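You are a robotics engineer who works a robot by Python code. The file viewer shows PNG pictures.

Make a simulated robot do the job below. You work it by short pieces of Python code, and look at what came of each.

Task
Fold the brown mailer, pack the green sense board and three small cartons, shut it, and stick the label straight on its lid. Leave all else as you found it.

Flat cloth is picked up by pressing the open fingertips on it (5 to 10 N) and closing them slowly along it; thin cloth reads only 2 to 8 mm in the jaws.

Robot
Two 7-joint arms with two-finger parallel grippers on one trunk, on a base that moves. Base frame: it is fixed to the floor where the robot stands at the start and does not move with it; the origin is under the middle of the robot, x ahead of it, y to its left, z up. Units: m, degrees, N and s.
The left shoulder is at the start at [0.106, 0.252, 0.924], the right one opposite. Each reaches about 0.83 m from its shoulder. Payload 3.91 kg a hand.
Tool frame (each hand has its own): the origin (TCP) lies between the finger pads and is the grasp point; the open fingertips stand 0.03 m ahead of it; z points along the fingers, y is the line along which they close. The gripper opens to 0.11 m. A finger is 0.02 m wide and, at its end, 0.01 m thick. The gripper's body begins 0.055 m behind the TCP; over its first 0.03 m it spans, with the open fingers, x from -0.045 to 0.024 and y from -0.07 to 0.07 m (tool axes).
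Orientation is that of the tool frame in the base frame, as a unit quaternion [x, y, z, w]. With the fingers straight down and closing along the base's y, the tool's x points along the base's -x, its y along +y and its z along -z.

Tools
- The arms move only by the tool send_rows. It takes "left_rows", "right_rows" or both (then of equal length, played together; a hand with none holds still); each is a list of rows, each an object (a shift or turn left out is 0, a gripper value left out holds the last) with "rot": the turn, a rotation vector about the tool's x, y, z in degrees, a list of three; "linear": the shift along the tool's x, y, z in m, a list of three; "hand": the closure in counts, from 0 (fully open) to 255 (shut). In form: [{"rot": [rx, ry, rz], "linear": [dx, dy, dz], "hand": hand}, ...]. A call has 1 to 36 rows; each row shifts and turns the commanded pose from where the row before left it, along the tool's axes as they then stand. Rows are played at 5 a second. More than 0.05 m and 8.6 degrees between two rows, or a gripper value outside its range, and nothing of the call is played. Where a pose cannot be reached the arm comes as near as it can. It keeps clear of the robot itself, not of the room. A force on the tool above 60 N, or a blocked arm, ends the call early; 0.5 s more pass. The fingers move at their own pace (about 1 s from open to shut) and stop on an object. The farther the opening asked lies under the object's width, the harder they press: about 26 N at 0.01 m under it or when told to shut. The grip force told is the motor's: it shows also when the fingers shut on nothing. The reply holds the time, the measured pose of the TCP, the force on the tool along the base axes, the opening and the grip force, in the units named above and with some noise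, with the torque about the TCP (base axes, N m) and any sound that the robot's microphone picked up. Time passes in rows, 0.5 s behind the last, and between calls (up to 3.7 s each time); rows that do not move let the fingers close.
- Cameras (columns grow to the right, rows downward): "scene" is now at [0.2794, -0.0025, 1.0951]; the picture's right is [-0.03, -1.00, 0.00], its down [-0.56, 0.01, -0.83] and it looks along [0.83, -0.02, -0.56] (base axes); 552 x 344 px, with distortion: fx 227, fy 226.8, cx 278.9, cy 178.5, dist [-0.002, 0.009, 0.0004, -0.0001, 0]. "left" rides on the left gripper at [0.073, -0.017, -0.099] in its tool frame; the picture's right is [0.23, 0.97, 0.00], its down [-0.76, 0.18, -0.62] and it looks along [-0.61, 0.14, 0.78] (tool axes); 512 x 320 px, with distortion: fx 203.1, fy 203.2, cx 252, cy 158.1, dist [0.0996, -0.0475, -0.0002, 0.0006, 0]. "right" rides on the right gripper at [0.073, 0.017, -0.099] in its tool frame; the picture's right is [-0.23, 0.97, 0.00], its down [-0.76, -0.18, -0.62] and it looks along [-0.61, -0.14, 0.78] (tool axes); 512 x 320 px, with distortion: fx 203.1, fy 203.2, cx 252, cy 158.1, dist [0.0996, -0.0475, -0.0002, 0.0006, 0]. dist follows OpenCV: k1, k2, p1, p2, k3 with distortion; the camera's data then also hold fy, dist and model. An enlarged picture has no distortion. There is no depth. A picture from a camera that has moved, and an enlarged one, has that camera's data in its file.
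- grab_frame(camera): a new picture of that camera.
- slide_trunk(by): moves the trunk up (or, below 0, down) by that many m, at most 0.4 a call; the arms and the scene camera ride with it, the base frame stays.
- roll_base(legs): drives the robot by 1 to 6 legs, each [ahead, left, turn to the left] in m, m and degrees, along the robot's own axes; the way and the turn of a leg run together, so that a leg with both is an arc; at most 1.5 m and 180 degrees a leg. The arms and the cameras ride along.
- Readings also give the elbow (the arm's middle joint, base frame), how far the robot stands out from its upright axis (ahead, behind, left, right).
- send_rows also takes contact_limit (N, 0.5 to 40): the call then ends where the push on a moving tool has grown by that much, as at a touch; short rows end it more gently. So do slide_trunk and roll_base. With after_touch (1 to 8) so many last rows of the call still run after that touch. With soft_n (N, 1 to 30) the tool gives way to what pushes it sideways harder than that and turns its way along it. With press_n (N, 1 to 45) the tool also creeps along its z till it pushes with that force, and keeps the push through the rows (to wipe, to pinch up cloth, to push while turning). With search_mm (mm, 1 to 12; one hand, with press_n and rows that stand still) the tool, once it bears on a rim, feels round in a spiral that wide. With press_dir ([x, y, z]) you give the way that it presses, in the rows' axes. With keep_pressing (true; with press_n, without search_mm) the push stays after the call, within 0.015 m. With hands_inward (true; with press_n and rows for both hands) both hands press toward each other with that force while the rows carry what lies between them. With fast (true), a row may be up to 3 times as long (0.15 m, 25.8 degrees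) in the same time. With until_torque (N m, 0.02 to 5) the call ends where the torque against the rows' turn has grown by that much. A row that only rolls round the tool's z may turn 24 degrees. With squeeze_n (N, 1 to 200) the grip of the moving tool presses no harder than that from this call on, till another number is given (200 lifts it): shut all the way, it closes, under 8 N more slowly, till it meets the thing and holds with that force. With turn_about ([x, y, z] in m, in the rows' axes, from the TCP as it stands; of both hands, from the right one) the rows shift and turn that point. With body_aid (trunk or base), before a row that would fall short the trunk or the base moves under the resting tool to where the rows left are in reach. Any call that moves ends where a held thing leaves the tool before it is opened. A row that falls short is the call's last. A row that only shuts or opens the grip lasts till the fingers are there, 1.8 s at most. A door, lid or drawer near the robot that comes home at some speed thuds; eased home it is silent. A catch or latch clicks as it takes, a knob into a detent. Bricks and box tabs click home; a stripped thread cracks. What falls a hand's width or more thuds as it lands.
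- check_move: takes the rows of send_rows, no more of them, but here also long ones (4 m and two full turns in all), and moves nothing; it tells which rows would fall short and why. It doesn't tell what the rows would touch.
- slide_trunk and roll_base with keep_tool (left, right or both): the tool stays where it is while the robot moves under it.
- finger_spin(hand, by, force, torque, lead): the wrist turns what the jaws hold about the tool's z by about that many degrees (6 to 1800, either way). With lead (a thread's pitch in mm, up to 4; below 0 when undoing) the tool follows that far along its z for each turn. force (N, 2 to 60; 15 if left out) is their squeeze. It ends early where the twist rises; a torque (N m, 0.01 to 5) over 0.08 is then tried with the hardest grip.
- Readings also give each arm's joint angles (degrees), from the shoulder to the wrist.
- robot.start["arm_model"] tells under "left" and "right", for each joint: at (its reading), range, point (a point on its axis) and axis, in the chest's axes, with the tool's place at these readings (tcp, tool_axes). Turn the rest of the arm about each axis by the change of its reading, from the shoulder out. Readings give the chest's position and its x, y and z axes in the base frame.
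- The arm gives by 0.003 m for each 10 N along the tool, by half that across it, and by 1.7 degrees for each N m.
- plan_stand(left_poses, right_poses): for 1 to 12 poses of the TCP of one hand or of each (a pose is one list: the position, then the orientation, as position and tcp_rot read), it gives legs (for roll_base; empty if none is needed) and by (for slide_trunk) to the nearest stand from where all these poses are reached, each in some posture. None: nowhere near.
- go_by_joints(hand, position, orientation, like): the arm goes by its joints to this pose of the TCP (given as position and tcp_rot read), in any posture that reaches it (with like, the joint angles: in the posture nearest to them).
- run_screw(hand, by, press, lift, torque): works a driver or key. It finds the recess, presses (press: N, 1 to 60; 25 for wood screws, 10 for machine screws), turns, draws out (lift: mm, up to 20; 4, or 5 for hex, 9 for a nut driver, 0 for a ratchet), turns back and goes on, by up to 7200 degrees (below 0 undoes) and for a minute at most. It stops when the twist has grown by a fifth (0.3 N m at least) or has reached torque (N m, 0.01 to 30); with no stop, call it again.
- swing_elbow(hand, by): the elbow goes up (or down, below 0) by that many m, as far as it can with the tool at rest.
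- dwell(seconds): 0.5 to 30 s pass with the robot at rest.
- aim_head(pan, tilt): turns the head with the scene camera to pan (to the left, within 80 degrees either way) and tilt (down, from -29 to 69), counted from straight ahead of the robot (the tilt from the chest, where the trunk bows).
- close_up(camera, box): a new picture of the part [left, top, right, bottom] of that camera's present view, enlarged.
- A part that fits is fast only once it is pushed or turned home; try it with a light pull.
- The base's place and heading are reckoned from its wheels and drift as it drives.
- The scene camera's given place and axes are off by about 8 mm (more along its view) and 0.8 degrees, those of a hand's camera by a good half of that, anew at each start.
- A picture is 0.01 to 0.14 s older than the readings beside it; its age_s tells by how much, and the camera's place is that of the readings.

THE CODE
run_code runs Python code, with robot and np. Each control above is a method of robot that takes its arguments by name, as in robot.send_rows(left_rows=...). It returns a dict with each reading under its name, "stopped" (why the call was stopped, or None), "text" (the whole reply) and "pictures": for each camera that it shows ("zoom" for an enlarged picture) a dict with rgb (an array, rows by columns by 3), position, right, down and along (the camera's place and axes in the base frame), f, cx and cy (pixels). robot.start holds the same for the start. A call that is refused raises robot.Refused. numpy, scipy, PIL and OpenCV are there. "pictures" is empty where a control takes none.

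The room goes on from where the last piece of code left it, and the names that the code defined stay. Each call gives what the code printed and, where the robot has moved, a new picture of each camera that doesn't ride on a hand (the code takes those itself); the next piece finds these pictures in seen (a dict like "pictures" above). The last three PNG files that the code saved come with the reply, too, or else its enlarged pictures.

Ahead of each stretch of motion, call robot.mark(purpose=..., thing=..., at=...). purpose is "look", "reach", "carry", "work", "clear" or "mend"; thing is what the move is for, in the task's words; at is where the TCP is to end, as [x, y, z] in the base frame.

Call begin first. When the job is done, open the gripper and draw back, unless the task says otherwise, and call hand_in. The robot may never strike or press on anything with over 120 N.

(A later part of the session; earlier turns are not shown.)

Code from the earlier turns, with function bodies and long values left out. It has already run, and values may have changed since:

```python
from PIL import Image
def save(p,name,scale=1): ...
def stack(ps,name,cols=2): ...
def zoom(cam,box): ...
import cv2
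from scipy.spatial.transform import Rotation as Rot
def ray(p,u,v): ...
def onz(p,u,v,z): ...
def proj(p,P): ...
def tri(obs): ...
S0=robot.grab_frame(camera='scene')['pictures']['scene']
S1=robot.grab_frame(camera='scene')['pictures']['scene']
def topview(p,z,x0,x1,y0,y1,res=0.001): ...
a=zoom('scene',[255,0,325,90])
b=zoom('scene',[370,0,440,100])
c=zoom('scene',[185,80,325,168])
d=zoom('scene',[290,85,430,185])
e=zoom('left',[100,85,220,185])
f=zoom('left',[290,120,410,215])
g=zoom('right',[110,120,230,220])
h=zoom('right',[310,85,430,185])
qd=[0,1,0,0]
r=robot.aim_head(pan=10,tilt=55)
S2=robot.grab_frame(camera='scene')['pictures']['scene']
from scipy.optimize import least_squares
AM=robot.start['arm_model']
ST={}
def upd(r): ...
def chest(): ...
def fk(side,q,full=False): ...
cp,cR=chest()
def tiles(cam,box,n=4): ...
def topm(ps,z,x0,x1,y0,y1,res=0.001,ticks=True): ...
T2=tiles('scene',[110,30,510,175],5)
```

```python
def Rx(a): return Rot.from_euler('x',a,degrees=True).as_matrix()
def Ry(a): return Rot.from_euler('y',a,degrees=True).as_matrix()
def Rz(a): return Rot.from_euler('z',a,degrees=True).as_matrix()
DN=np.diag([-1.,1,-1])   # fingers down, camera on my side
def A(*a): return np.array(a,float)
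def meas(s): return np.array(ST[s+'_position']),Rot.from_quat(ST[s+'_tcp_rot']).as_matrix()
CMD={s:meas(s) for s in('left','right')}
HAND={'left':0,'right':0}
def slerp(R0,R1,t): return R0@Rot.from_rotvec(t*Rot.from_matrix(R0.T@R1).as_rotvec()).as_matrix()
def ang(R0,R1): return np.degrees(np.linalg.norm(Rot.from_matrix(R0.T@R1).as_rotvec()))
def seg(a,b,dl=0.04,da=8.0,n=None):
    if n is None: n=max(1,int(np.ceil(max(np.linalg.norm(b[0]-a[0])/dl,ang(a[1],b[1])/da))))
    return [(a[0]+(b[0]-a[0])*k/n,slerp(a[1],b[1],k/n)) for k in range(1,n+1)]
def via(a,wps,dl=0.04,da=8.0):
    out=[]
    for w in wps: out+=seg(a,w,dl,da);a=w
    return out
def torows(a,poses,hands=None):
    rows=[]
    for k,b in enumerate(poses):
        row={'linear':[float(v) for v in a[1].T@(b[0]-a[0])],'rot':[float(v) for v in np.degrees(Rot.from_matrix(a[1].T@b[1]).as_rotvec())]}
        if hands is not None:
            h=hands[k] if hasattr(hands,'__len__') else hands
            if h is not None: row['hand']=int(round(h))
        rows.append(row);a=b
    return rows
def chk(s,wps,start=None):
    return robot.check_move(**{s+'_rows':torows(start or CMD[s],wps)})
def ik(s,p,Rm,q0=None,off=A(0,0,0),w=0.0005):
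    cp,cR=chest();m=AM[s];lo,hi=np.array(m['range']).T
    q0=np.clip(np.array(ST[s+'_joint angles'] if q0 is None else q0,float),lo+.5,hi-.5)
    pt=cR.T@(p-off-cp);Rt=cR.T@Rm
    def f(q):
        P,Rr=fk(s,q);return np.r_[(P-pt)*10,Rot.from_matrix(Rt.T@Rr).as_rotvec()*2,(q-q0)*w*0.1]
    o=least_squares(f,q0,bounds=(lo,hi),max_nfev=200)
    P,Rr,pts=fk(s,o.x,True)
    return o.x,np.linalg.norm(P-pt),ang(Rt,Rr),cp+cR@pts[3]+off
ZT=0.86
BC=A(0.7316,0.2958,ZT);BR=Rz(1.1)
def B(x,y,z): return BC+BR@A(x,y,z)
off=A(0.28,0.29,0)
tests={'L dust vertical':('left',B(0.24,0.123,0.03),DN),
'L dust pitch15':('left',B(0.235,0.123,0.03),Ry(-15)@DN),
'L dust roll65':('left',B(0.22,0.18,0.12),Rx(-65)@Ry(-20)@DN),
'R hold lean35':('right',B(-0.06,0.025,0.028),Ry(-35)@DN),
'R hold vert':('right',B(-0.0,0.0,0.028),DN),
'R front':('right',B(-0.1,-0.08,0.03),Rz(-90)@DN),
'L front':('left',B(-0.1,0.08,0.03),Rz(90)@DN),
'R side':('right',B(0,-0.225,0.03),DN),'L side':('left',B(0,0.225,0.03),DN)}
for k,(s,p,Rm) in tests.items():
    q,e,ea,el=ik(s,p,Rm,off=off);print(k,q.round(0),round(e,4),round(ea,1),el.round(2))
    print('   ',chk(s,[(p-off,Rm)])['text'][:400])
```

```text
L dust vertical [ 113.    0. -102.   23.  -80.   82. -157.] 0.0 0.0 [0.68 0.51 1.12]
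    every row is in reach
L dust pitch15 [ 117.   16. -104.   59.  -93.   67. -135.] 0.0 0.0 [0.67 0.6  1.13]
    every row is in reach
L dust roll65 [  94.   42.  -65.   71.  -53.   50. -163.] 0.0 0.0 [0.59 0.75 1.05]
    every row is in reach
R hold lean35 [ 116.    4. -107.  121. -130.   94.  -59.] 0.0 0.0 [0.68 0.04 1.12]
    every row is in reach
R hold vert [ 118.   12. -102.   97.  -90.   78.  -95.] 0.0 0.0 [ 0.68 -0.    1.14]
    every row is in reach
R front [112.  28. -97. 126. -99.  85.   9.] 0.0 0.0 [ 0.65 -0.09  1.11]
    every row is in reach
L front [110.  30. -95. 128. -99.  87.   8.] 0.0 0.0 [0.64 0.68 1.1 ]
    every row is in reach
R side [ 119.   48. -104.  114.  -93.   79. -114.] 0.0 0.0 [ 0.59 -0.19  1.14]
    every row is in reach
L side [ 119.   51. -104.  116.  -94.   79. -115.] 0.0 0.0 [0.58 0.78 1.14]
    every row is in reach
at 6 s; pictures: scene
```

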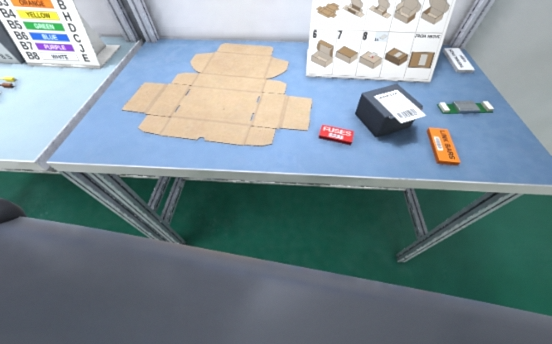

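```python
print('leg',onz(S2,185,245,0),onz(S2,399,262,0))
robot.mark(purpose='reach',thing='brown mailer',at=[0.76,0.40,1.28])
r=upd(robot.roll_base(legs=[[0.275,0.275,0.0]])); print(r['text'])
r=upd(robot.aim_head(pan=0,tilt=45))
T3=tiles('scene',[120,60,440,300],4)
Image.fromarray(topm(T3,0.86,0.52,1.16,-0.02,0.64,0.0006)).save('a.png')
```

```text
leg [0.5278 0.6246 0.    ] [ 0.6454 -0.5801  0.    ]
time_s: 8.7
left_position: [0.7628, 0.4032, 1.2792]
left_tcp_rot: [0.002, 1.0, -0.002, -0.002]
left_force: [1.1, 0.1, -0.3]
left_torque: [-0.04, 0.02, 0.0]
left_width: 0.1099
left_grip_force: 0.1
left_joint angles: [151.6, 22.3, -84.8, 74.1, -61.3, 115.1, -120.1]
left_elbow: [0.6035, 0.6252, 1.3273]
right_position: [0.6463, 0.049, 1.2573]
right_tcp_rot: [0.003, 1.0, -0.002, 0.001]
right_force: [0.6, 0.4, 0.1]
right_torque: [-0.02, 0.04, -0.01]
right_width: 0.1097
right_grip_force: 0.1
right_joint angles: [155.4, 46.7, -81.5, 106.1, -51.1, 115.2, -109.5]
right_elbow: [0.5321, -0.1978, 1.2982]
trunk travel left (down, up): [-0.403, 0.111]
robot x, y, heading: [0.2808, 0.2735, -0.4]
stands out: [0.534, 0.289, 0.423, 0.542]
chest position: [0.3257, 0.2784, 1.1483]
chest axes: [[0.8943, -0.0056, -0.4475], [0.0056, 1.0, -0.0013], [0.4475, -0.0014, 0.8943]]
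head pan, tilt: [10.1, 54.9]
at 10 s; pictures: scene, a.png
```

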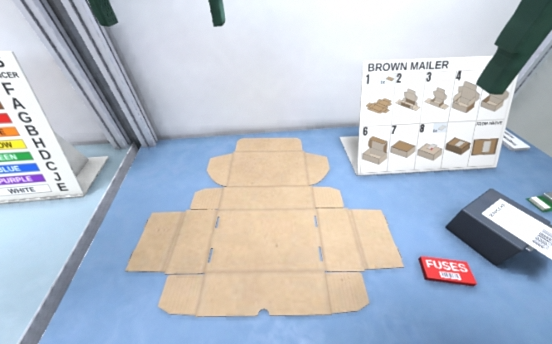

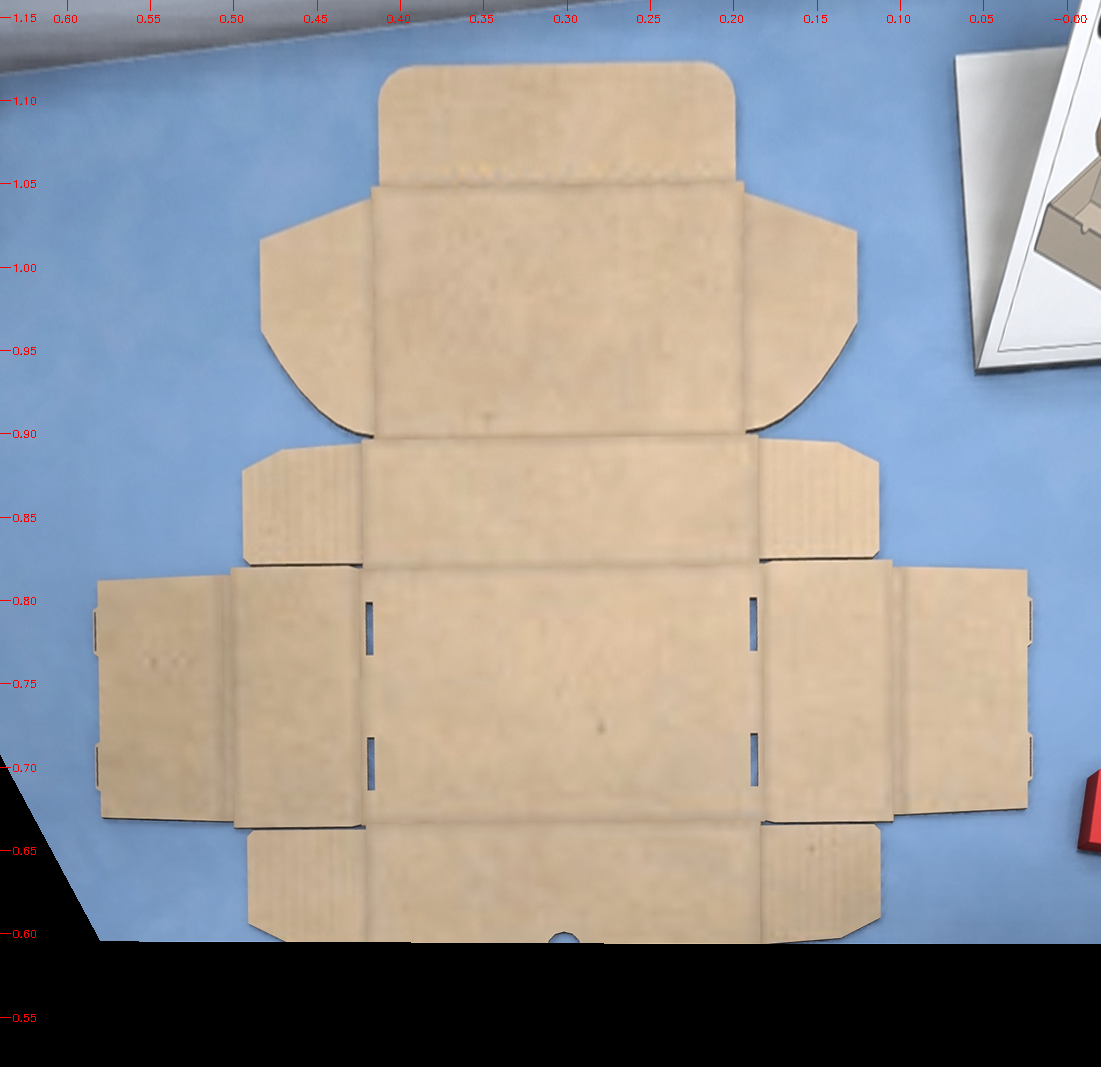

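```python
S3=robot.grab_frame(camera='scene')['pictures']['scene'];print({k:v for k,v in S3.items() if k!='rgb'}, ST['head pan, tilt'])
CMD={s:meas(s) for s in('left','right')}
TL=tiles('left',[20,0,440,190],4);TR=tiles('right',[250,0,512,200],4)
Image.fromarray(topm(TL,0.86,0.52,1.16,-0.02,0.64,0.0006)).save('a.png')
Image.fromarray(topm(TR,0.86,0.52,1.16,-0.02,0.64,0.0006)).save('b.png')
```

```text
{'position': array([0.4807, 0.2752, 1.3083]), 'right': array([-0.0029, -1.    ,  0.    ]), 'down': array([-0.7085,  0.0021, -0.7057]), 'along': array([ 0.7057, -0.0021, -0.7085]), 'f': 227.0, 'cx': 278.9, 'cy': 178.5, 'fy': 226.8, 'dist': array([-0.002 ,  0.009 ,  0.0004, -0.0001,  0.    ]), 'model': 'radial', 'age_s': 0.022} [0.2, 45.1]
at 10 s; pictures: a.png, b.png
```

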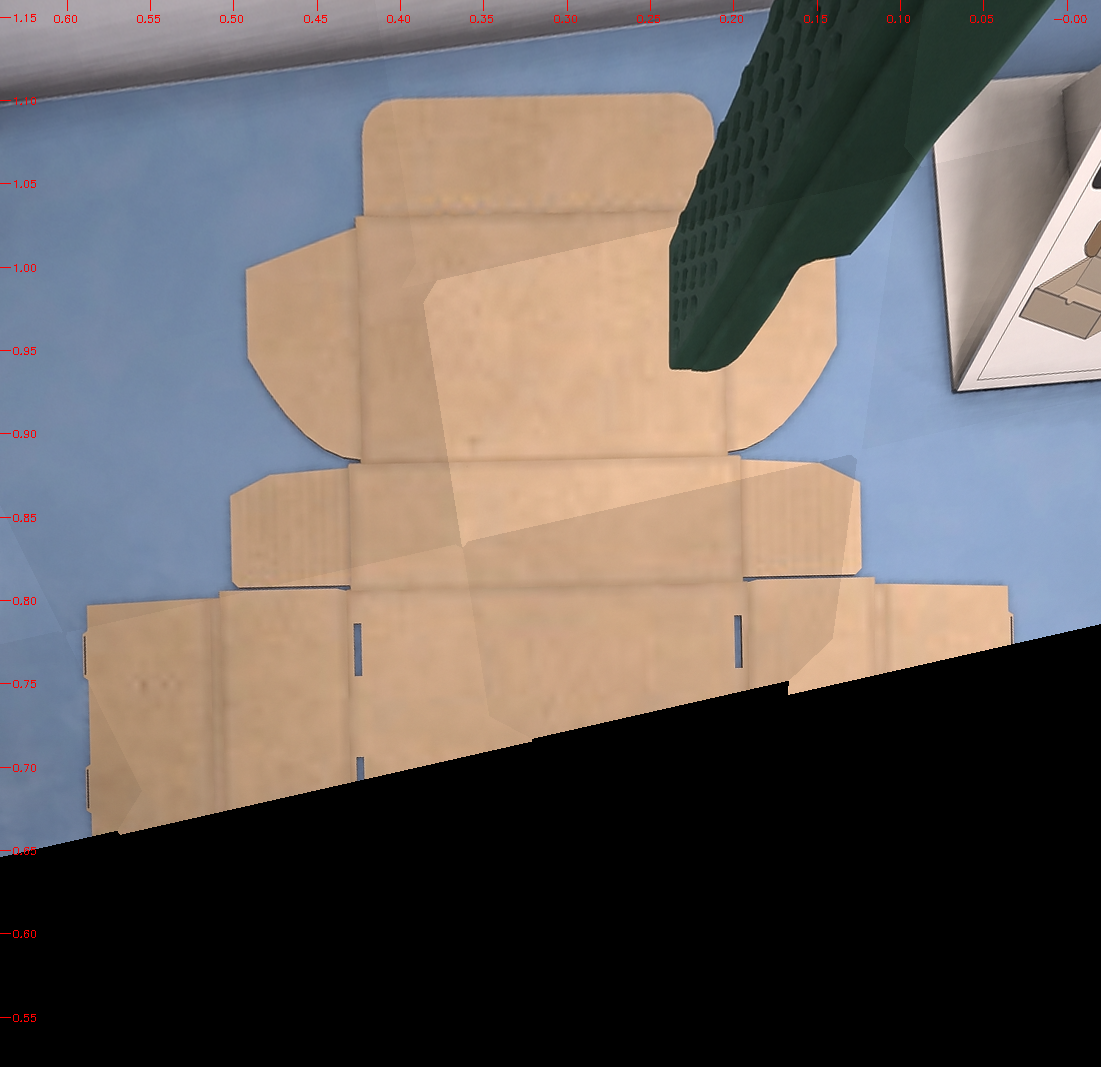

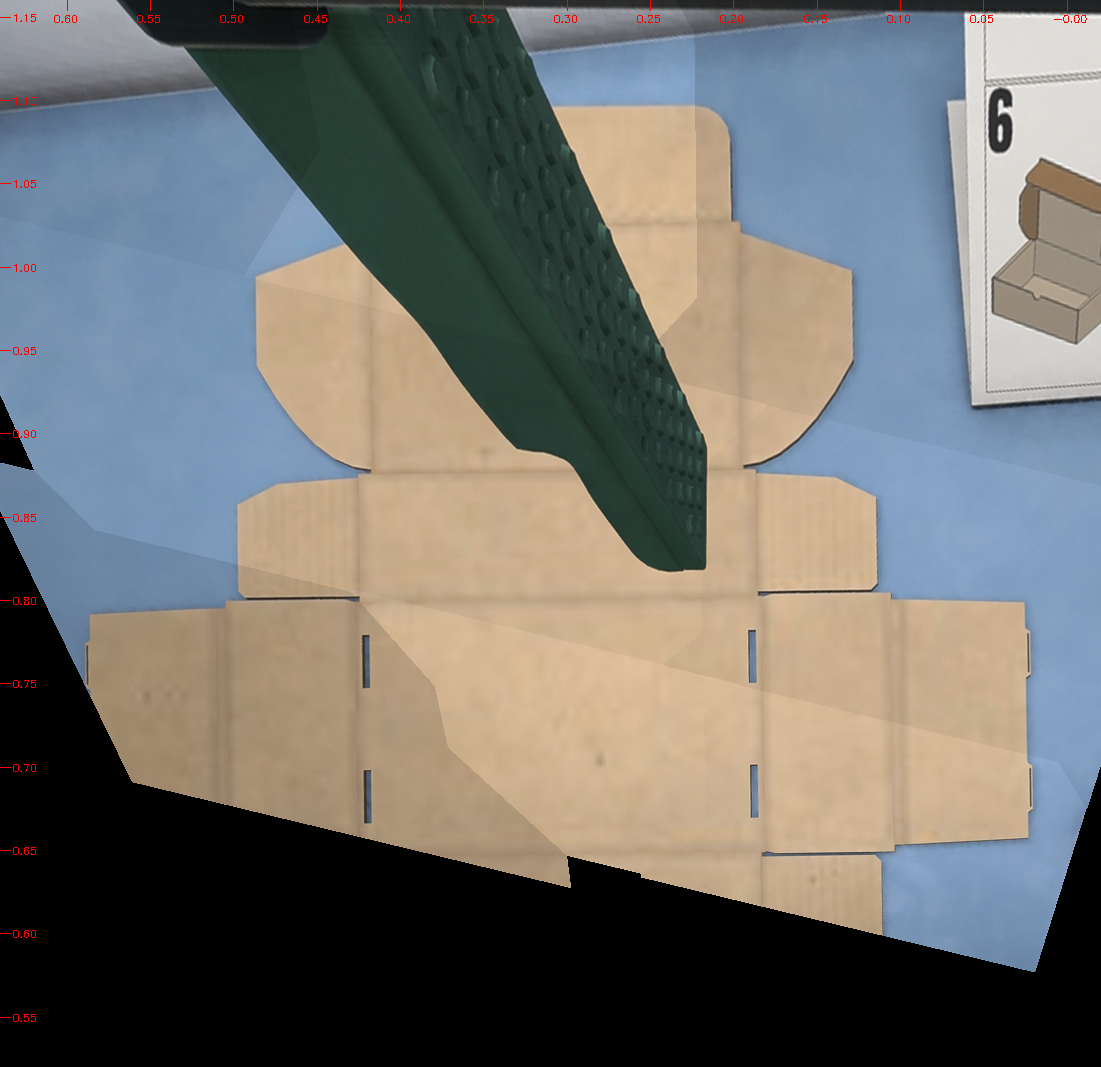

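```python
BC=A(0.730,0.307,ZT);BR=Rz(1.0)
def tipPose(tip,Rm,loc=(0,0,0.03)):   # pose that puts tool point loc at tip
    return (np.array(tip,float)-Rm@np.array(loc,float),Rm)
def brief(r):
    o=['t=%.1f'%r['time_s'],'stopped=%s'%r['stopped']]
    for s in('left','right'):
        o.append('\n %s p=%s F=%s T=%s w=%.4f g=%.0f q=%s'%(s[0],np.array(r[s+'_position']),r[s+'_force'],r[s+'_torque'],r[s+'_width'],r[s+'_grip_force'],np.round(r[s+'_joint angles']).astype(int).tolist()))
    known=('time_s','left_','right_','trunk travel','robot x','stands out','chest ','head pan')
    ex=[l for l in r['text'].split('\n') if not l.startswith(known)]
    print(' '.join(o)); 
    if ex: print(' >>',' | '.join(ex))
def run(L=None,R=None,hl=None,hr=None,quiet=False,**kw):
    n=max(len(L or []),len(R or []));P={}
    for s,ps,h in(('left',L,hl),('right',R,hr)):
        if ps:
            ps=list(ps)+[ps[-1]]*(n-len(ps))
            if h is not None and hasattr(h,'__len__'): h=list(h)+[h[-1]]*(n-len(h))
            P[s]=(ps,torows(CMD[s],ps,h))
    for i in range(0,n,36):
        r=upd(robot.send_rows(**{s+'_rows':v[1][i:i+36] for s,v in P.items()},**kw))
        for s,v in P.items():
            CMD[s]=v[0][min(i+36,n)-1]
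            if r['stopped'] or 'press_n' in kw or 'soft_n' in kw: CMD[s]=meas(s)
        if r['stopped']: break
    if not quiet: brief(r)
    return r
def ease(a,b,n):
    ts=np.arange(1,n+1)/n
    return [(a[0]+(b[0]-a[0])*t,slerp(a[1],b[1],t)) for t in ts]
# path test for the scoop
q=None
for th,roll,spin in[(0,4,0),(8,20,0),(15,45,0),(25,70,0),(45,80,15),(70,80,35),(90,80,50),(118,80,60)]:
    Rm=BR@Ry(-spin)@Rx(-roll)@Ry(-0.25*roll)@DN
    c=B(0.078+0.16*np.cos(np.radians(th)),0.178 if th<20 else 0.14,0.16*np.sin(np.radians(th)))
    p,_=tipPose(c,Rm,(0,0.055,0.03))
    q,e,ea,el=ik('left',p,Rm,q);print(th,q.round(0),round(e,4),round(ea,1),el.round(2),p)
RH=BR@Ry(-30)@DN
preR=tipPose(B(-0.04,0.025,0.05),RH)
RL=BR@Rx(-4)@DN
preL=tipPose(B(0.236,0.19,0.05),RL,(0,0.055,0.03))
print(robot.check_move(left_rows=torows(CMD['left'],[preL]),right_rows=torows(CMD['right'],[preR]))['text'])
```

```text
0 [ 114.   11. -100.   38.  -80.   79. -153.] 0.0 0.0 [0.68 0.56 1.12] [0.9653 0.4364 0.8938]
8 [ 114.   24.  -92.   52.  -74.   72. -152.] 0.0 0.0 [0.66 0.63 1.13] [0.9614 0.4476 0.9292]
15 [ 107.   37.  -79.   63.  -61.   62. -159.] 0.0 0.0 [0.62 0.7  1.1 ] [0.9539 0.4708 0.9611]
25 [  93.   43.  -65.   72.  -46.   49. -166.] 0.0 0.0 [0.59 0.73 1.05] [0.9414 0.4588 0.9891]
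45 [  70.   44.  -36.   89.  -54.   46. -172.] 0.0 0.0 [0.54 0.75 0.98] [0.8932 0.4681 1.0275]
70 [  50.   11.   12.  108.  -90.   78. -172.] 0.001 0.6 [0.5  0.59 0.85] [0.8177 0.4668 1.0528]
90 [  41.   10.   15.  124.  -90.   78. -172.] 0.0165 8.7 [0.46 0.59 0.83] [0.7534 0.4656 1.0501]
118 [  46.  -17.   40.  135.  -88.  115. -172.] 0.0392 14.4 [0.47 0.45 0.84] [0.6739 0.4643 1.0219]
every row is in reach
at 10 s; pictures: scene
```

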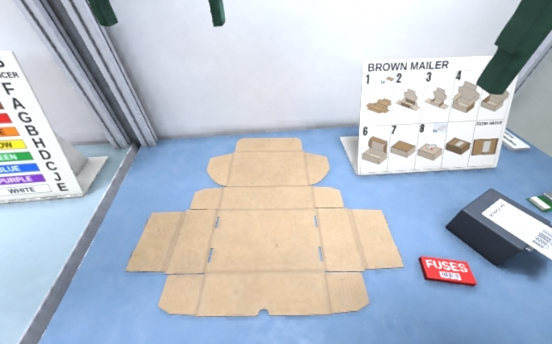

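```python
DF=Rz(180)@DN   # fingers down, camera on the far side
for name,base,loc,spins in(('far',DF,(0,-0.055,0.03),[0,0,0,10,35,60,80,100]),('near',DN,(0,0.055,0.03),[0]*8)):
  q=A(114,11,-100,38,-80,79,25 if name=='far' else -153)
  for (th,roll),spin in zip([(0,4),(8,20),(15,45),(25,70),(45,75),(70,75),(90,75),(118,75)],spins):
    Rm=BR@Ry(-spin)@Rx(-roll)@Ry(-0.2*roll*(1-spin/50))@base
    c=B(0.078+0.16*np.cos(np.radians(th)),0.178 if th<20 else 0.14,0.16*np.sin(np.radians(th)))
    p,_=tipPose(c,Rm,loc)
    q,e,ea,el=ik('left',p,Rm,q);print(name,th,q.round(0),round(e,4),round(ea,1),el.round(2),p,Rm[:,2].round(2))
RL=BR@Rx(-4)@DF
preL=tipPose(B(0.236,0.19,0.05),RL,(0,-0.055,0.03))
for sg in(1,-1):
    mid=((CMD['left'][0]+preL[0])/2,Rz(90*sg)@DN)
    print(sg,robot.check_move(left_rows=torows(CMD['left'],[mid,preL]))['text'])
```

```text
far 0 [ 114.   11. -100.   37.  -80.   80.   27.] 0.0 0.0 [0.68 0.56 1.12] [0.9654 0.4364 0.8938] [ 0.02 -0.07 -1.  ]
far 8 [114.  23. -92.  50. -73.  73.  27.] 0.0 0.0 [0.66 0.63 1.13] [0.9619 0.4476 0.9292] [ 0.08 -0.34 -0.94]
far 15 [107.  36. -79.  59. -60.  65.  19.] 0.0 0.0 [0.63 0.7  1.1 ] [0.955  0.471  0.9613] [ 0.17 -0.7  -0.7 ]
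far 25 [ 91.  42. -62.  70. -45.  54.   3.] 0.0 0.0 [0.59 0.73 1.04] [0.9339 0.4594 0.9874] [ 0.27 -0.92 -0.3 ]
far 45 [ 82.  49. -52.  84. -42.  53. -19.] 0.0 0.0 [0.55 0.76 1.02] [0.8816 0.4643 1.0216] [ 0.23 -0.96 -0.17]
far 70 [ 74.  58. -45. 103. -44.  47. -35.] 0.0 0.0 [0.5  0.8  1.03] [0.8081 0.4631 1.0422] [ 0.21 -0.96 -0.17]
far 90 [ 64.  67. -40. 118. -46.  39. -51.] 0.0 0.0 [0.45 0.82 1.04] [0.7462 0.4617 1.0352] [ 0.24 -0.95 -0.2 ]
far 118 [ 41.  79. -31. 134. -42.  24. -80.] 0.0 0.0 [0.39 0.85 1.07] [0.6692 0.4597 0.9984] [ 0.31 -0.93 -0.21]
near 0 [ 114.   11. -100.   37.  -80.   80. -153.] 0.0 0.0 [0.68 0.56 1.12] [0.9654 0.4364 0.8938] [ 0.02 -0.07 -1.  ]
near 8 [ 114.   23.  -92.   50.  -73.   74. -153.] 0.0 0.0 [0.66 0.63 1.13] [0.9619 0.4476 0.9292] [ 0.08 -0.34 -0.94]
near 15 [ 107.   36.  -79.   59.  -60.   65. -161.] 0.0 0.0 [0.63 0.7  1.1 ] [0.955  0.471  0.9613] [ 0.17 -0.7  -0.7 ]
near 25 [  94.   41.  -65.   67.  -45.   55. -168.] 0.0 0.0 [0.6  0.72 1.05] [0.9431 0.4593 0.9893] [ 0.26 -0.91 -0.33]
near 45 [  93.   48.  -63.   80.  -42.   50. -163.] 0.0 0.0 [0.57 0.76 1.06] [0.9107 0.4639 1.0338] [ 0.28 -0.93 -0.25]
near 70 [  94.   58.  -63.   97.  -43.   44. -154.] 0.0 0.0 [0.54 0.79 1.08] [0.8523 0.4629 1.071 ] [ 0.28 -0.93 -0.25]
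near 90 [  93.   66.  -63.  110.  -43.   39. -150.] 0.0 0.0 [0.5  0.82 1.09] [0.7975 0.462  1.0806] [ 0.28 -0.93 -0.25]
near 118 [  88.   77.  -64.  126.  -40.   30. -153.] 0.0 0.0 [0.44 0.84 1.1 ] [0.7224 0.4606 1.0619] [ 0.28 -0.93 -0.25]
1 every row is in reach
-1 left hand would fall short: row 1, 2 (row 1: joint 6, 7 at its end (1 is at the shoulder); short by 0.088 m and 40.0 degrees; another posture of the arm reaches the last pose; with body_aid the robot looks for a place from which the rows are in reach)
at 10 s; pictures: scene
```

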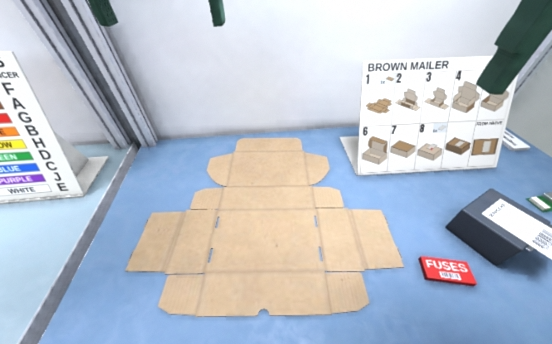

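```python
def sm(t): return t*t*(3-2*t)*0.5+0.5*t
n=26
a=CMD['left']
Lp=[]
for k in range(1,n+1):
    t=k/n;Rm=slerp(a[1],Rz(90)@DN,2*t) if t<=.5 else slerp(Rz(90)@DN,preL[1],2*t-1)
    Lp.append((a[0]+(preL[0]-a[0])*sm(t),Rm))
a=CMD['right'];Rp=[(a[0]+(preR[0]-a[0])*sm(k/n),slerp(a[1],preR[1],k/n)) for k in range(1,n+1)]
print(robot.check_move(left_rows=torows(CMD['left'],Lp),right_rows=torows(CMD['right'],Rp))['text'])
robot.mark(purpose='reach',thing='brown mailer',at=preL[0].tolist())
r=run(Lp,Rp)
for s in CMD: print(s,meas(s)[0]-CMD[s][0],ang(meas(s)[1],CMD[s][1]))
L4=robot.grab_frame(camera='left')['pictures']['left'];R4=robot.grab_frame(camera='right')['pictures']['right']
save(L4,'a.png',2);save(R4,'b.png',2)
```

```text
every row is in reach
t=16.2 stopped=None 
 l p=[0.9636 0.4481 0.9426] F=[0.5, -0.3, 0.0] T=[-0.01, -0.04, -0.01] w=0.1099 g=0 q=[124, 12, -114, 39, -65, 80, 26] 
 r p=[0.6749 0.3322 0.9356] F=[0.2, -0.1, 0.8] T=[-0.03, 0.02, -0.03] w=0.1097 g=0 q=[132, -1, -108, 116, -112, 81, -60]
 >> left joints allow a turn about the tool's z of: [200.0, -150.0] | right joints allow a turn about the tool's z of: [250.0, -110.0]
left [ 0.     -0.0002 -0.0012] 0.1120874790770014
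right [ 0.0003  0.0012 -0.0004] 0.3090511580943713
at 16 s; pictures: scene, a.png, b.png
```

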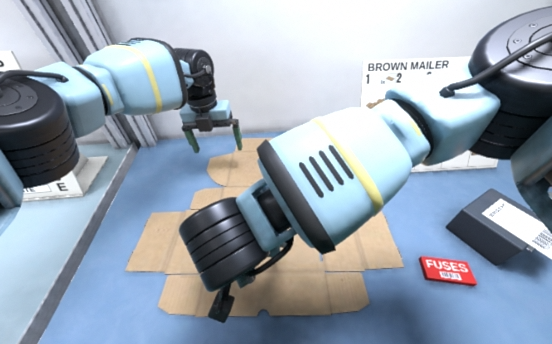

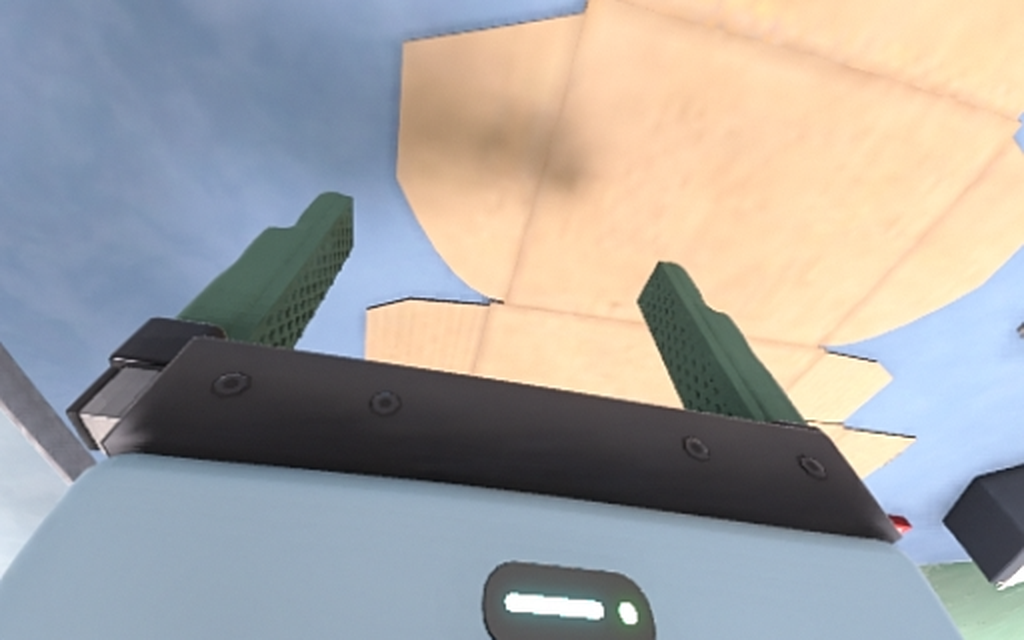

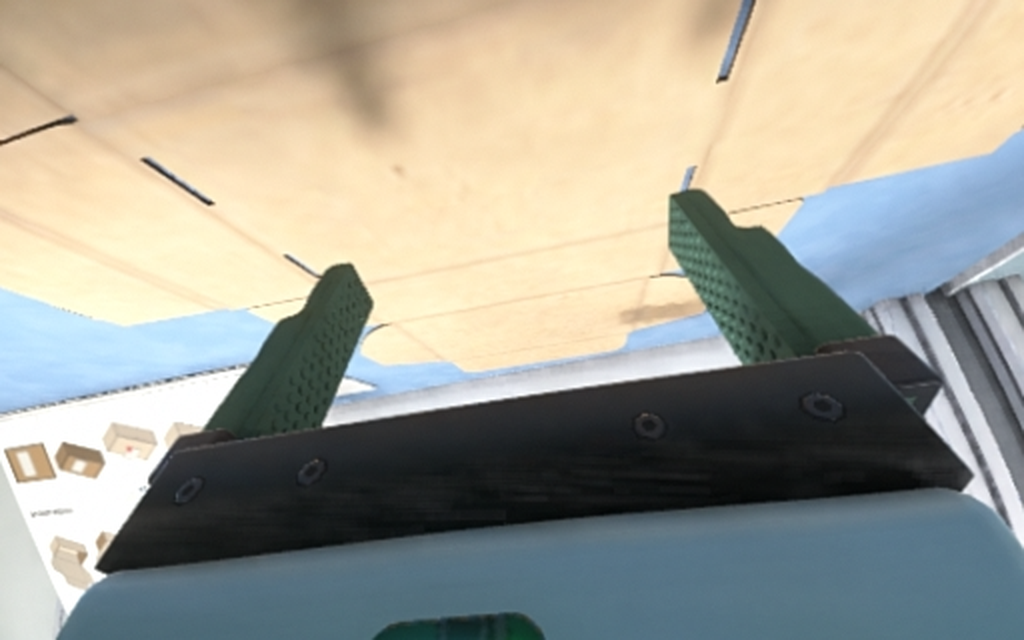

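```python
print(ST['right_elbow'],ST['left_elbow'])
TL4=tiles('left',[150,0,512,240],3);TR4=tiles('right',[0,0,512,200],3)
VIEWS={'S3':('scene',T3),'L3':('left',TL),'R3':('right',TR),'L4':('left',TL4),'R4':('right',TR4)}
res=0.0005;X0,X1,Y0,Y1=0.55,1.16,-0.02,0.64
TV={k:topm(v[1],0.86,X0,X1,Y0,Y1,res,False) for k,v in VIEWS.items()}
def feat(im):
    f=im.astype('float32');return (f[...,0]-f[...,2])/(f.sum(2)+30)
# corners in the T3 picture above (0.6 mm/px)
px=[(260,240),(262,331),(372,190),(857,231),(857,322),(743,184),(243,470),(283,450),(838,443),(879,462),(246,562),(877,554),(98,581),(102,818),(1027,571),(1027,808),(232,571),(234,825),(892,563),(893,818),(369,603),(370,654),(370,738),(371,790),(753,598),(754,650),(754,734),(754,786),(368,437),(752,433)]
W0=np.array([[1.16-v*0.0006,0.64-u*0.0006] for u,v in px])
guess={'S3':(0,0),'L3':(-0.013,0.008),'R3':(-0.02,0.001),'L4':(-0.012,0.005),'R4':(-0.015,0.003)}
F={k:feat(v) for k,v in TV.items()};OBS=[]
def pix(w): return (Y1-w[1])/res,(X1-w[0])/res
for k in TV:
    n=0
    for i,w in enumerate(W0):
        u,v=[int(round(c)) for c in pix(w)];h=16
        T=F['S3'][v-h:v+h+1,u-h:u+h+1]
        u2,v2=[int(round(c)) for c in pix(w+guess[k])];s=h+(22 if k!='S3' else 2)
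        Sx=F[k][v2-s:v2+s+1,u2-s:u2+s+1]
        if Sx.shape!=(2*s+1,2*s+1):continue
        m=cv2.matchTemplate(Sx,T,cv2.TM_CCOEFF_NORMED);_,mx,_,(a,b)=cv2.minMaxLoc(m)
        if mx<(0.9 if i<20 or i>27 else 0.75) or a in(0,m.shape[1]-1) or b in(0,m.shape[0]-1):continue
        sub=lambda l,c,r_:0.5*(l-r_)/(l-2*c+r_)
        uu=u2-s+h+a+sub(*m[b,a-1:a+2]);vv=v2-s+h+b+sub(*m[b-1:b+2,a])
        OBS.append((k,i,A(X1-vv*res,Y1-uu*res,0.86)));n+=1
    print(k,n)
Image.fromarray(TV['L4']).resize((880,813)).save('a.png');Image.fromarray(TV['R4']).resize((880,813)).save('b.png')
for s,p in(('left',L4),('right',R4)):
    P,Rm=meas(s);print(s,2*proj(p,[P+Rm@A(x,y,0.03) for y in(-.055,.055) for x in(.01,-.01)]))
```

```text
[0.6629, 0.0551, 1.2226] [0.6771, 0.563, 1.1678]
S3 30
L3 23
R3 27
L4 2
R4 2
left [[343.8997 199.1165]
 [345.0698 252.4546]
 [656.9851 265.6086]
 [633.3373 308.4097]]
right [[350.394  257.4697]
 [374.0571 300.677 ]
 [661.9003 189.7388]
 [660.9204 243.7096]]
at 16 s; pictures: a.png, b.png
```

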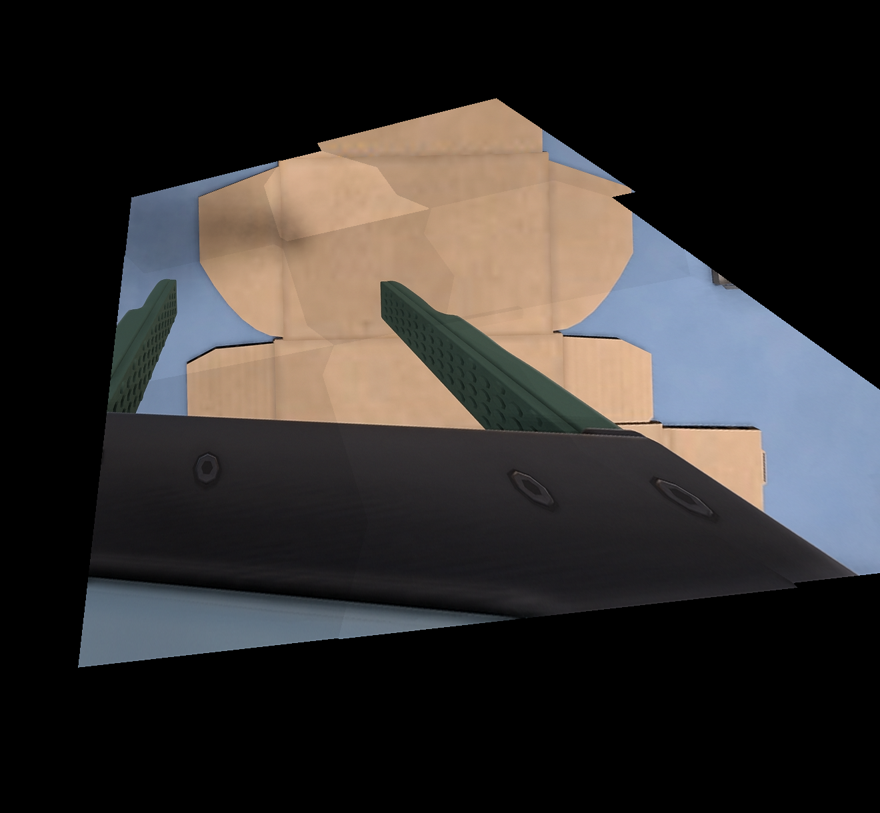

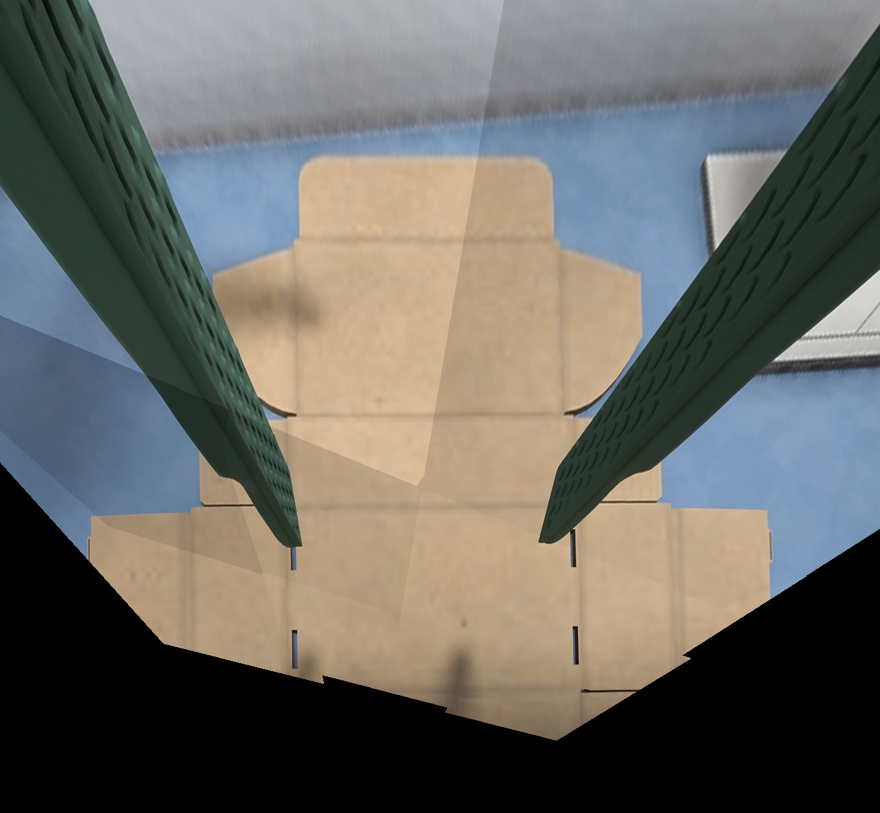

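```python
# rays from the hand-picked corners of the near views (0.75 mm/px pictures above)
def wpt(u,v): return A(X1-v*0.00075,Y1-u*0.00075,0.86)
OBS=[o for o in OBS if o[0] in('S3','L3','R3')]
for i,uv in {0:(199,198),1:(199,262),3:(633,206),5:(547,153),6:(187,363),7:(215,349),8:(623,340),9:(652,354),11:(651,416),14:(760,431),18:(661,427)}.items(): OBS.append(('L4',i,wpt(*uv)))
for i,uv in {2:(294,240),3:(640,274),5:(559,241),10:(201,499),11:(661,497),12:(91,517),14:(767,510),16:(191,508),18:(671,503),21:(294,569),22:(295,631),23:(295,668),24:(573,531),25:(573,567),26:(575,627),27:(576,663)}.items(): OBS.append(('R4',i,wpt(*uv)))
def camR(p): return np.stack([p['right'],p['down'],p['along']],1)
def tocam(p,w):
    c=camR(p).T@(w-p['position']);return c/np.linalg.norm(c)
OB=[(VIEWS[k][0],VIEWS[k][1][0],i,tocam(VIEWS[k][1][0],w),k) for k,i,w in OBS]
names=['scene','left','right']
def corr(p,c):
    q=dict(p);Rm=camR(p);q['position']=p['position']+Rm@c[:3];R2=Rm@Rot.from_rotvec(c[3:]).as_matrix()
    q['right'],q['down'],q['along']=R2.T;return q
FT={'left':(L4,meas('left'),[(353,197),(353,245),(660,262),(638,301)]),'right':(R4,meas('right'),[(351,264),(373,303),(669,196),(669,245)])}
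def resid(x,show=False):
    C={n:x[6*j:6*j+6] for j,n in enumerate(names)};z=x[18];hw=x[19];Wp=x[20:].reshape(-1,2);out=[]
    for cam,p,i,d,k in OB:
        q=corr(p,C[cam]);v=A(*Wp[i],z)-q['position'];dist=np.linalg.norm(v)
        e=(camR(q).T@v/dist-d)*dist/0.0008;out+=list(e)
    for s,(p,(P,Rm),uvs) in FT.items():
        q=corr(p,C[s]);e=2*proj(q,[P+Rm@A(xx,y,0.03) for y in(-.055,.055) for xx in(hw,-hw)])-np.array(uvs);out+=list(e.ravel()/2.5)
        if show: print(s,e.ravel())
    for n in names:
        sc=1 if n=='scene' else .6
        out+=list(C[n][:3]/(A(.005,.005,.008)*sc))+list(C[n][3:]/np.radians(.6*sc))
    return np.array(out)
x0=np.r_[np.zeros(18),0.845,0.01,(W0-A(.01,0)).ravel()]
o=least_squares(resid,x0,loss='soft_l1',x_scale=0.005);x=o.x
print('z',x[18],'hw',x[19],'rms',np.sqrt(np.mean(resid(x,True)**2)))
CAL={n:x[6*j:6*j+6] for j,n in enumerate(names)}
for n in names: print(n,CAL[n][:3]*1000,np.degrees(CAL[n][3:]))
WP=x[20:].reshape(-1,2);print(np.c_[np.arange(len(WP)),WP])
```

```text
left [ 0.365   1.2806  0.9466  1.1295 -4.0386 -1.2722 -2.8818 -1.3895]
right [ 4.5018 -0.9851  4.1081 -0.7486 -0.2129  0.0752 -1.6877  0.459 ]
z 0.8417580275996339 hw 0.009162598226767646 rms 1.0997473776863946
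scene [  1.6583  10.0703 -11.5216] [-0.6976 -0.5266 -0.0506]
left [-1.6447  3.2579 -4.178 ] [ 0.231  -0.0243  0.4087]
right [-1.056  -2.8389  0.8324] [-0.5244 -0.2411 -0.0778]
[[ 0.      1.0097  0.4952]
 [ 1.      0.9551  0.4945]
 [ 2.      1.0408  0.4264]
 [ 3.      1.0138  0.1275]
 [ 4.      0.9605  0.1266]
 [ 5.      1.045   0.1971]
 [ 6.      0.8693  0.5056]
 [ 7.      0.8816  0.4809]
 [ 8.      0.8863  0.1368]
 [ 9.      0.8749  0.1117]
 [10.      0.8133  0.5041]
 [11.      0.8193  0.1124]
 [12.      0.8006  0.5964]
 [13.      0.6475  0.5932]
 [14.      0.8086  0.0201]
 [15.      0.6625  0.0181]
 [16.      0.8073  0.513 ]
 [17.      0.6499  0.5112]
 [18.      0.813   0.1036]
 [19.      0.656   0.1004]
 [20.      0.7879  0.4271]
 [21.      0.7561  0.4265]
 [22.      0.7043  0.4262]
 [23.      0.6721  0.4256]
 [24.      0.7914  0.1885]
 [25.      0.7594  0.188 ]
 [26.      0.7076  0.1874]
 [27.      0.6757  0.1872]
 [28.      0.8902  0.4275]
 [29.      0.8927  0.1908]]
at 16 s; pictures: none, as the robot has not moved
```

```python
ZT=0.839
BC=A(0.7318,0.3073,ZT);BR=Rz(0.85)
def cz(cam,box): return corr(zoom(cam,box),CAL[cam])
def grab(cam): return corr(robot.grab_frame(camera=cam)['pictures'][cam],CAL[cam])
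def ctiles(cam,box,n=4): return [corr(p,CAL[cam]) for p in tiles(cam,box,n)]
def toB(P): return (np.array(P)-BC)@BR
RH=BR@Ry(-30)@DN;RL=BR@Rx(-4)@DF
LOC=(0,-0.055,0.03)
r1=tipPose(B(-0.04,0.025,0.02),RH);l1=tipPose(B(0.242,0.194,0.014),RL,LOC)
robot.mark(purpose='reach',thing='brown mailer',at=tipPose(B(-0.04,0.025,0.008),RH)[0].tolist())
r=run(seg(CMD['left'],l1,n=3),seg(CMD['right'],r1,n=3))
r=run(R=seg(CMD['right'],tipPose(B(-0.04,0.025,0.0),RH),dl=0.003),contact_limit=4)
P,Rm=meas('right');print('lowest corner',P+Rm@A(0.0092,0,0.03))
```

```text
t=17.3 stopped=None 
 l p=[0.972  0.4512 0.8877] F=[0.9, 0.5, -0.5] T=[0.03, -0.02, -0.01] w=0.1099 g=0 q=[117, 8, -114, 30, -65, 77, 20] 
 r p=[0.6785 0.333  0.8848] F=[-0.2, 1.2, -0.1] T=[-0.02, 0.01, 0.01] w=0.1097 g=0 q=[126, -3, -114, 114, -118, 79, -57]
 >> left joints allow a turn about the tool's z of: [190.0, -150.0] | right joints allow a turn about the tool's z of: [260.0, -90.0]
t=18.9 stopped=stopped in row 6 (right hand): the force on the tool changed by as much as was asked; the commanded pose now lies on the row's line, as far along as the tool got 
 l p=[0.9718 0.4512 0.8881] F=[0.7, -0.7, -1.2] T=[0.0, 0.01, -0.06] w=0.1099 g=0 q=[117, 8, -114, 30, -66, 77, 20] 
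 r p=[0.6763 0.3327 0.8744] F=[-1.3, -0.2, 1.0] T=[0.03, 0.02, 0.03] w=0.1097 g=0 q=[125, -4, -115, 113, -120, 78, -56]
 >> right joints allow a turn about the tool's z of: [270.0, -80.0] | stopped in row 6 (right hand): the force on the tool changed by as much as was asked; the commanded pose now lies on the row's line, as far along as the tool got
lowest corner [0.6835 0.3328 0.8439]
at 19 s; pictures: scene
```

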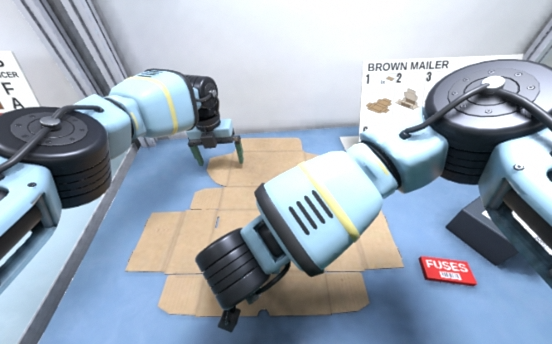

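```python
def tdir(s,v): return [float(c) for c in CMD[s][1].T@np.array(v,float)]
robot.mark(purpose='work',thing='brown mailer',at=CMD['right'][0].tolist())
r=run(R=[CMD['right']]*4,press_n=22,press_dir=tdir('right',(0,0,-1)),keep_pressing=True)
robot.mark(purpose='reach',thing='brown mailer',at=tipPose(B(0.242,0.194,0.002),RL,LOC)[0].tolist())
r=run(L=seg(CMD['left'],tipPose(B(0.242,0.194,-0.004),RL,LOC),dl=0.002),contact_limit=3)
P,Rm=meas('left');print('pad edge',P+Rm@A(*LOC),toB(P+Rm@A(*LOC)))
zl=cz('left',[120,50,260,150]);save(zl,'a.png',2)
```

```text
t=19.8 stopped=None 
 l p=[0.9712 0.4502 0.8868] F=[-0.7, 0.3, -0.5] T=[0.02, -0.01, -0.02] w=0.1099 g=0 q=[116, 8, -114, 30, -66, 77, 20] 
 r p=[0.6767 0.3327 0.8731] F=[-0.9, -3.9, 21.5] T=[-0.11, -0.16, 0.03] w=0.1096 g=0 q=[125, -4, -115, 113, -120, 78, -56]
 >> right joints allow a turn about the tool's z of: [270.0, -80.0]
t=22.2 stopped=stopped in row 9 (left hand): the force on the tool changed by as much as was asked; the commanded pose now lies on the row's line, as far along as the tool got 
 l p=[0.971 0.451 0.874] F=[0.1, -0.7, 1.5] T=[0.04, 0.01, 0.0] w=0.1099 g=0 q=[115, 7, -114, 28, -66, 76, 20] 
 r p=[0.6767 0.3328 0.8731] F=[-1.3, -3.2, 21.4] T=[-0.09, -0.09, -0.01] w=0.1096 g=0 q=[125, -4, -115, 113, -120, 78, -56]
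 >> left joints allow a turn about the tool's z of: [190.0, -150.0] | stopped in row 9 (left hand): the force on the tool changed by as much as was asked; the commanded pose now lies on the row's line, as far along as the tool got
pad edge [0.9702 0.504  0.8405] [0.2413 0.1931 0.0015]
at 22 s; pictures: scene, a.png
```

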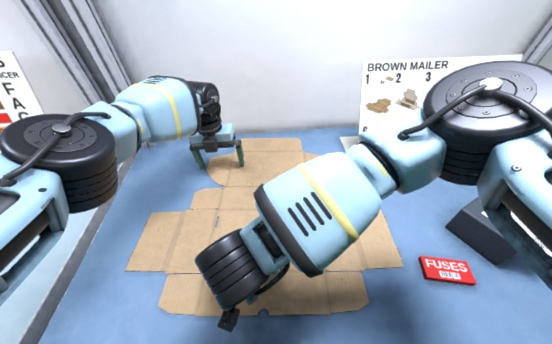

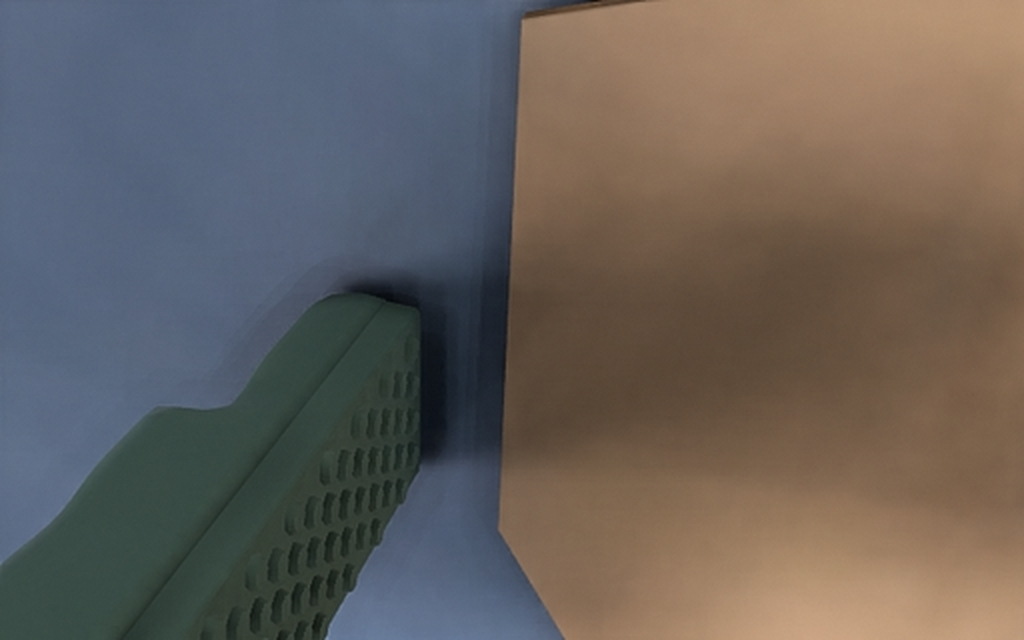

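```python
ZT=0.840;BC[2]=ZT
print(toB(onz(zl,505/2,380/2,0.843)),toB(onz(zl,420/2,380/2,0.8405)))
a=CMD['left'];tgt=(a[0]+BR@A(0,-0.014,0.0003),a[1])
robot.mark(purpose='work',thing='brown mailer',at=tgt[0].tolist())
r=run(L=seg(a,tgt,dl=0.0015),contact_limit=4)
P,Rm=meas('left');print('pad edge',toB(P+Rm@A(*LOC)))
zl=cz('left',[120,50,260,150]);save(zl,'a.png',2)
```

```text
[0.2466 0.1839 0.003 ] [0.2436 0.193  0.0005]
t=24.6 stopped=stopped in row 9 (left hand): the force on the tool changed by as much as was asked; the commanded pose now lies on the row's line, as far along as the tool got 
 l p=[0.972  0.4415 0.8743] F=[-1.8, 2.0, 0.4] T=[0.08, -0.01, 0.08] w=0.1099 g=0 q=[115, 5, -114, 26, -66, 77, 20] 
 r p=[0.6767 0.3328 0.8731] F=[0.3, -3.2, 21.2] T=[-0.1, -0.12, -0.02] w=0.1096 g=0 q=[125, -4, -115, 113, -120, 78, -56]
 >> left joints allow a turn about the tool's z of: [190.0, -150.0] | stopped in row 9 (left hand): the force on the tool changed by as much as was asked; the commanded pose now lies on the row's line, as far along as the tool got
pad edge [0.242  0.1836 0.0008]
at 25 s; pictures: scene, a.png
```

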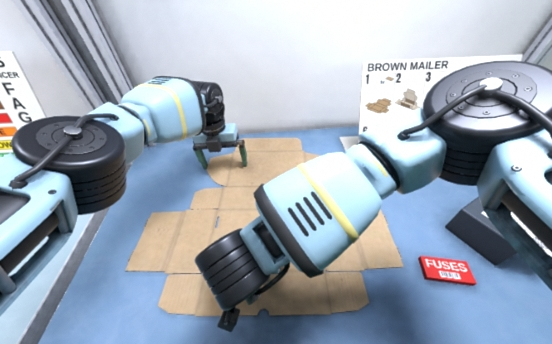

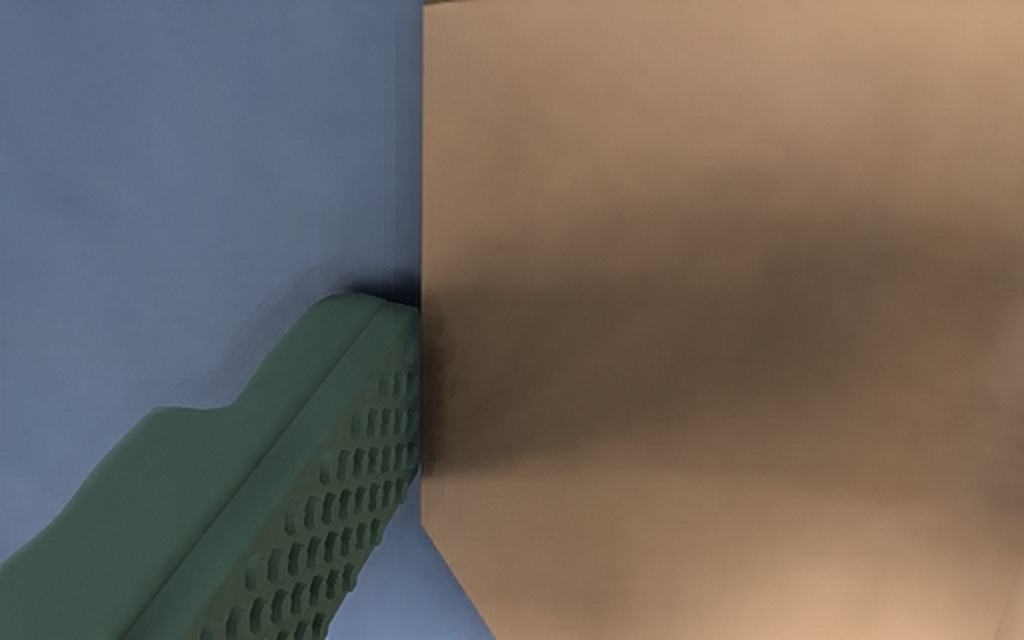

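```python
a=CMD['left'];tgt=(a[0]+BR@A(-0.0012,0,0.02),a[1])
robot.mark(purpose='work',thing='brown mailer',at=tgt[0].tolist())
r=run(L=[a]+seg(a,tgt,n=6)+[tgt,tgt],press_n=3,press_dir=tdir('left',BR@A(0,-1,0)))
P,Rm=meas('left');print('pad edge',toB(P+Rm@A(*LOC)))
zl=cz('left',[60,0,460,250]);save(zl,'a.png',2)
save(cz('right',[330,110,512,230]),'b.png',2)
save(cz('scene',[170,110,290,200]),'c.png',2)
```

```text
t=26.7 stopped=None 
 l p=[0.9698 0.4349 0.8943] F=[-0.4, -0.3, -0.3] T=[0.0, 0.0, 0.0] w=0.1099 g=0 q=[117, 6, -113, 29, -66, 78, 22] 
 r p=[0.6767 0.3328 0.8731] F=[0.2, -2.9, 19.3] T=[-0.11, -0.11, 0.02] w=0.1096 g=0 q=[125, -4, -115, 113, -120, 78, -56]
 >> left joints allow a turn about the tool's z of: [190.0, -150.0]
pad edge [0.2399 0.1769 0.0206]
at 27 s; pictures: scene, a.png, b.png, c.png
```

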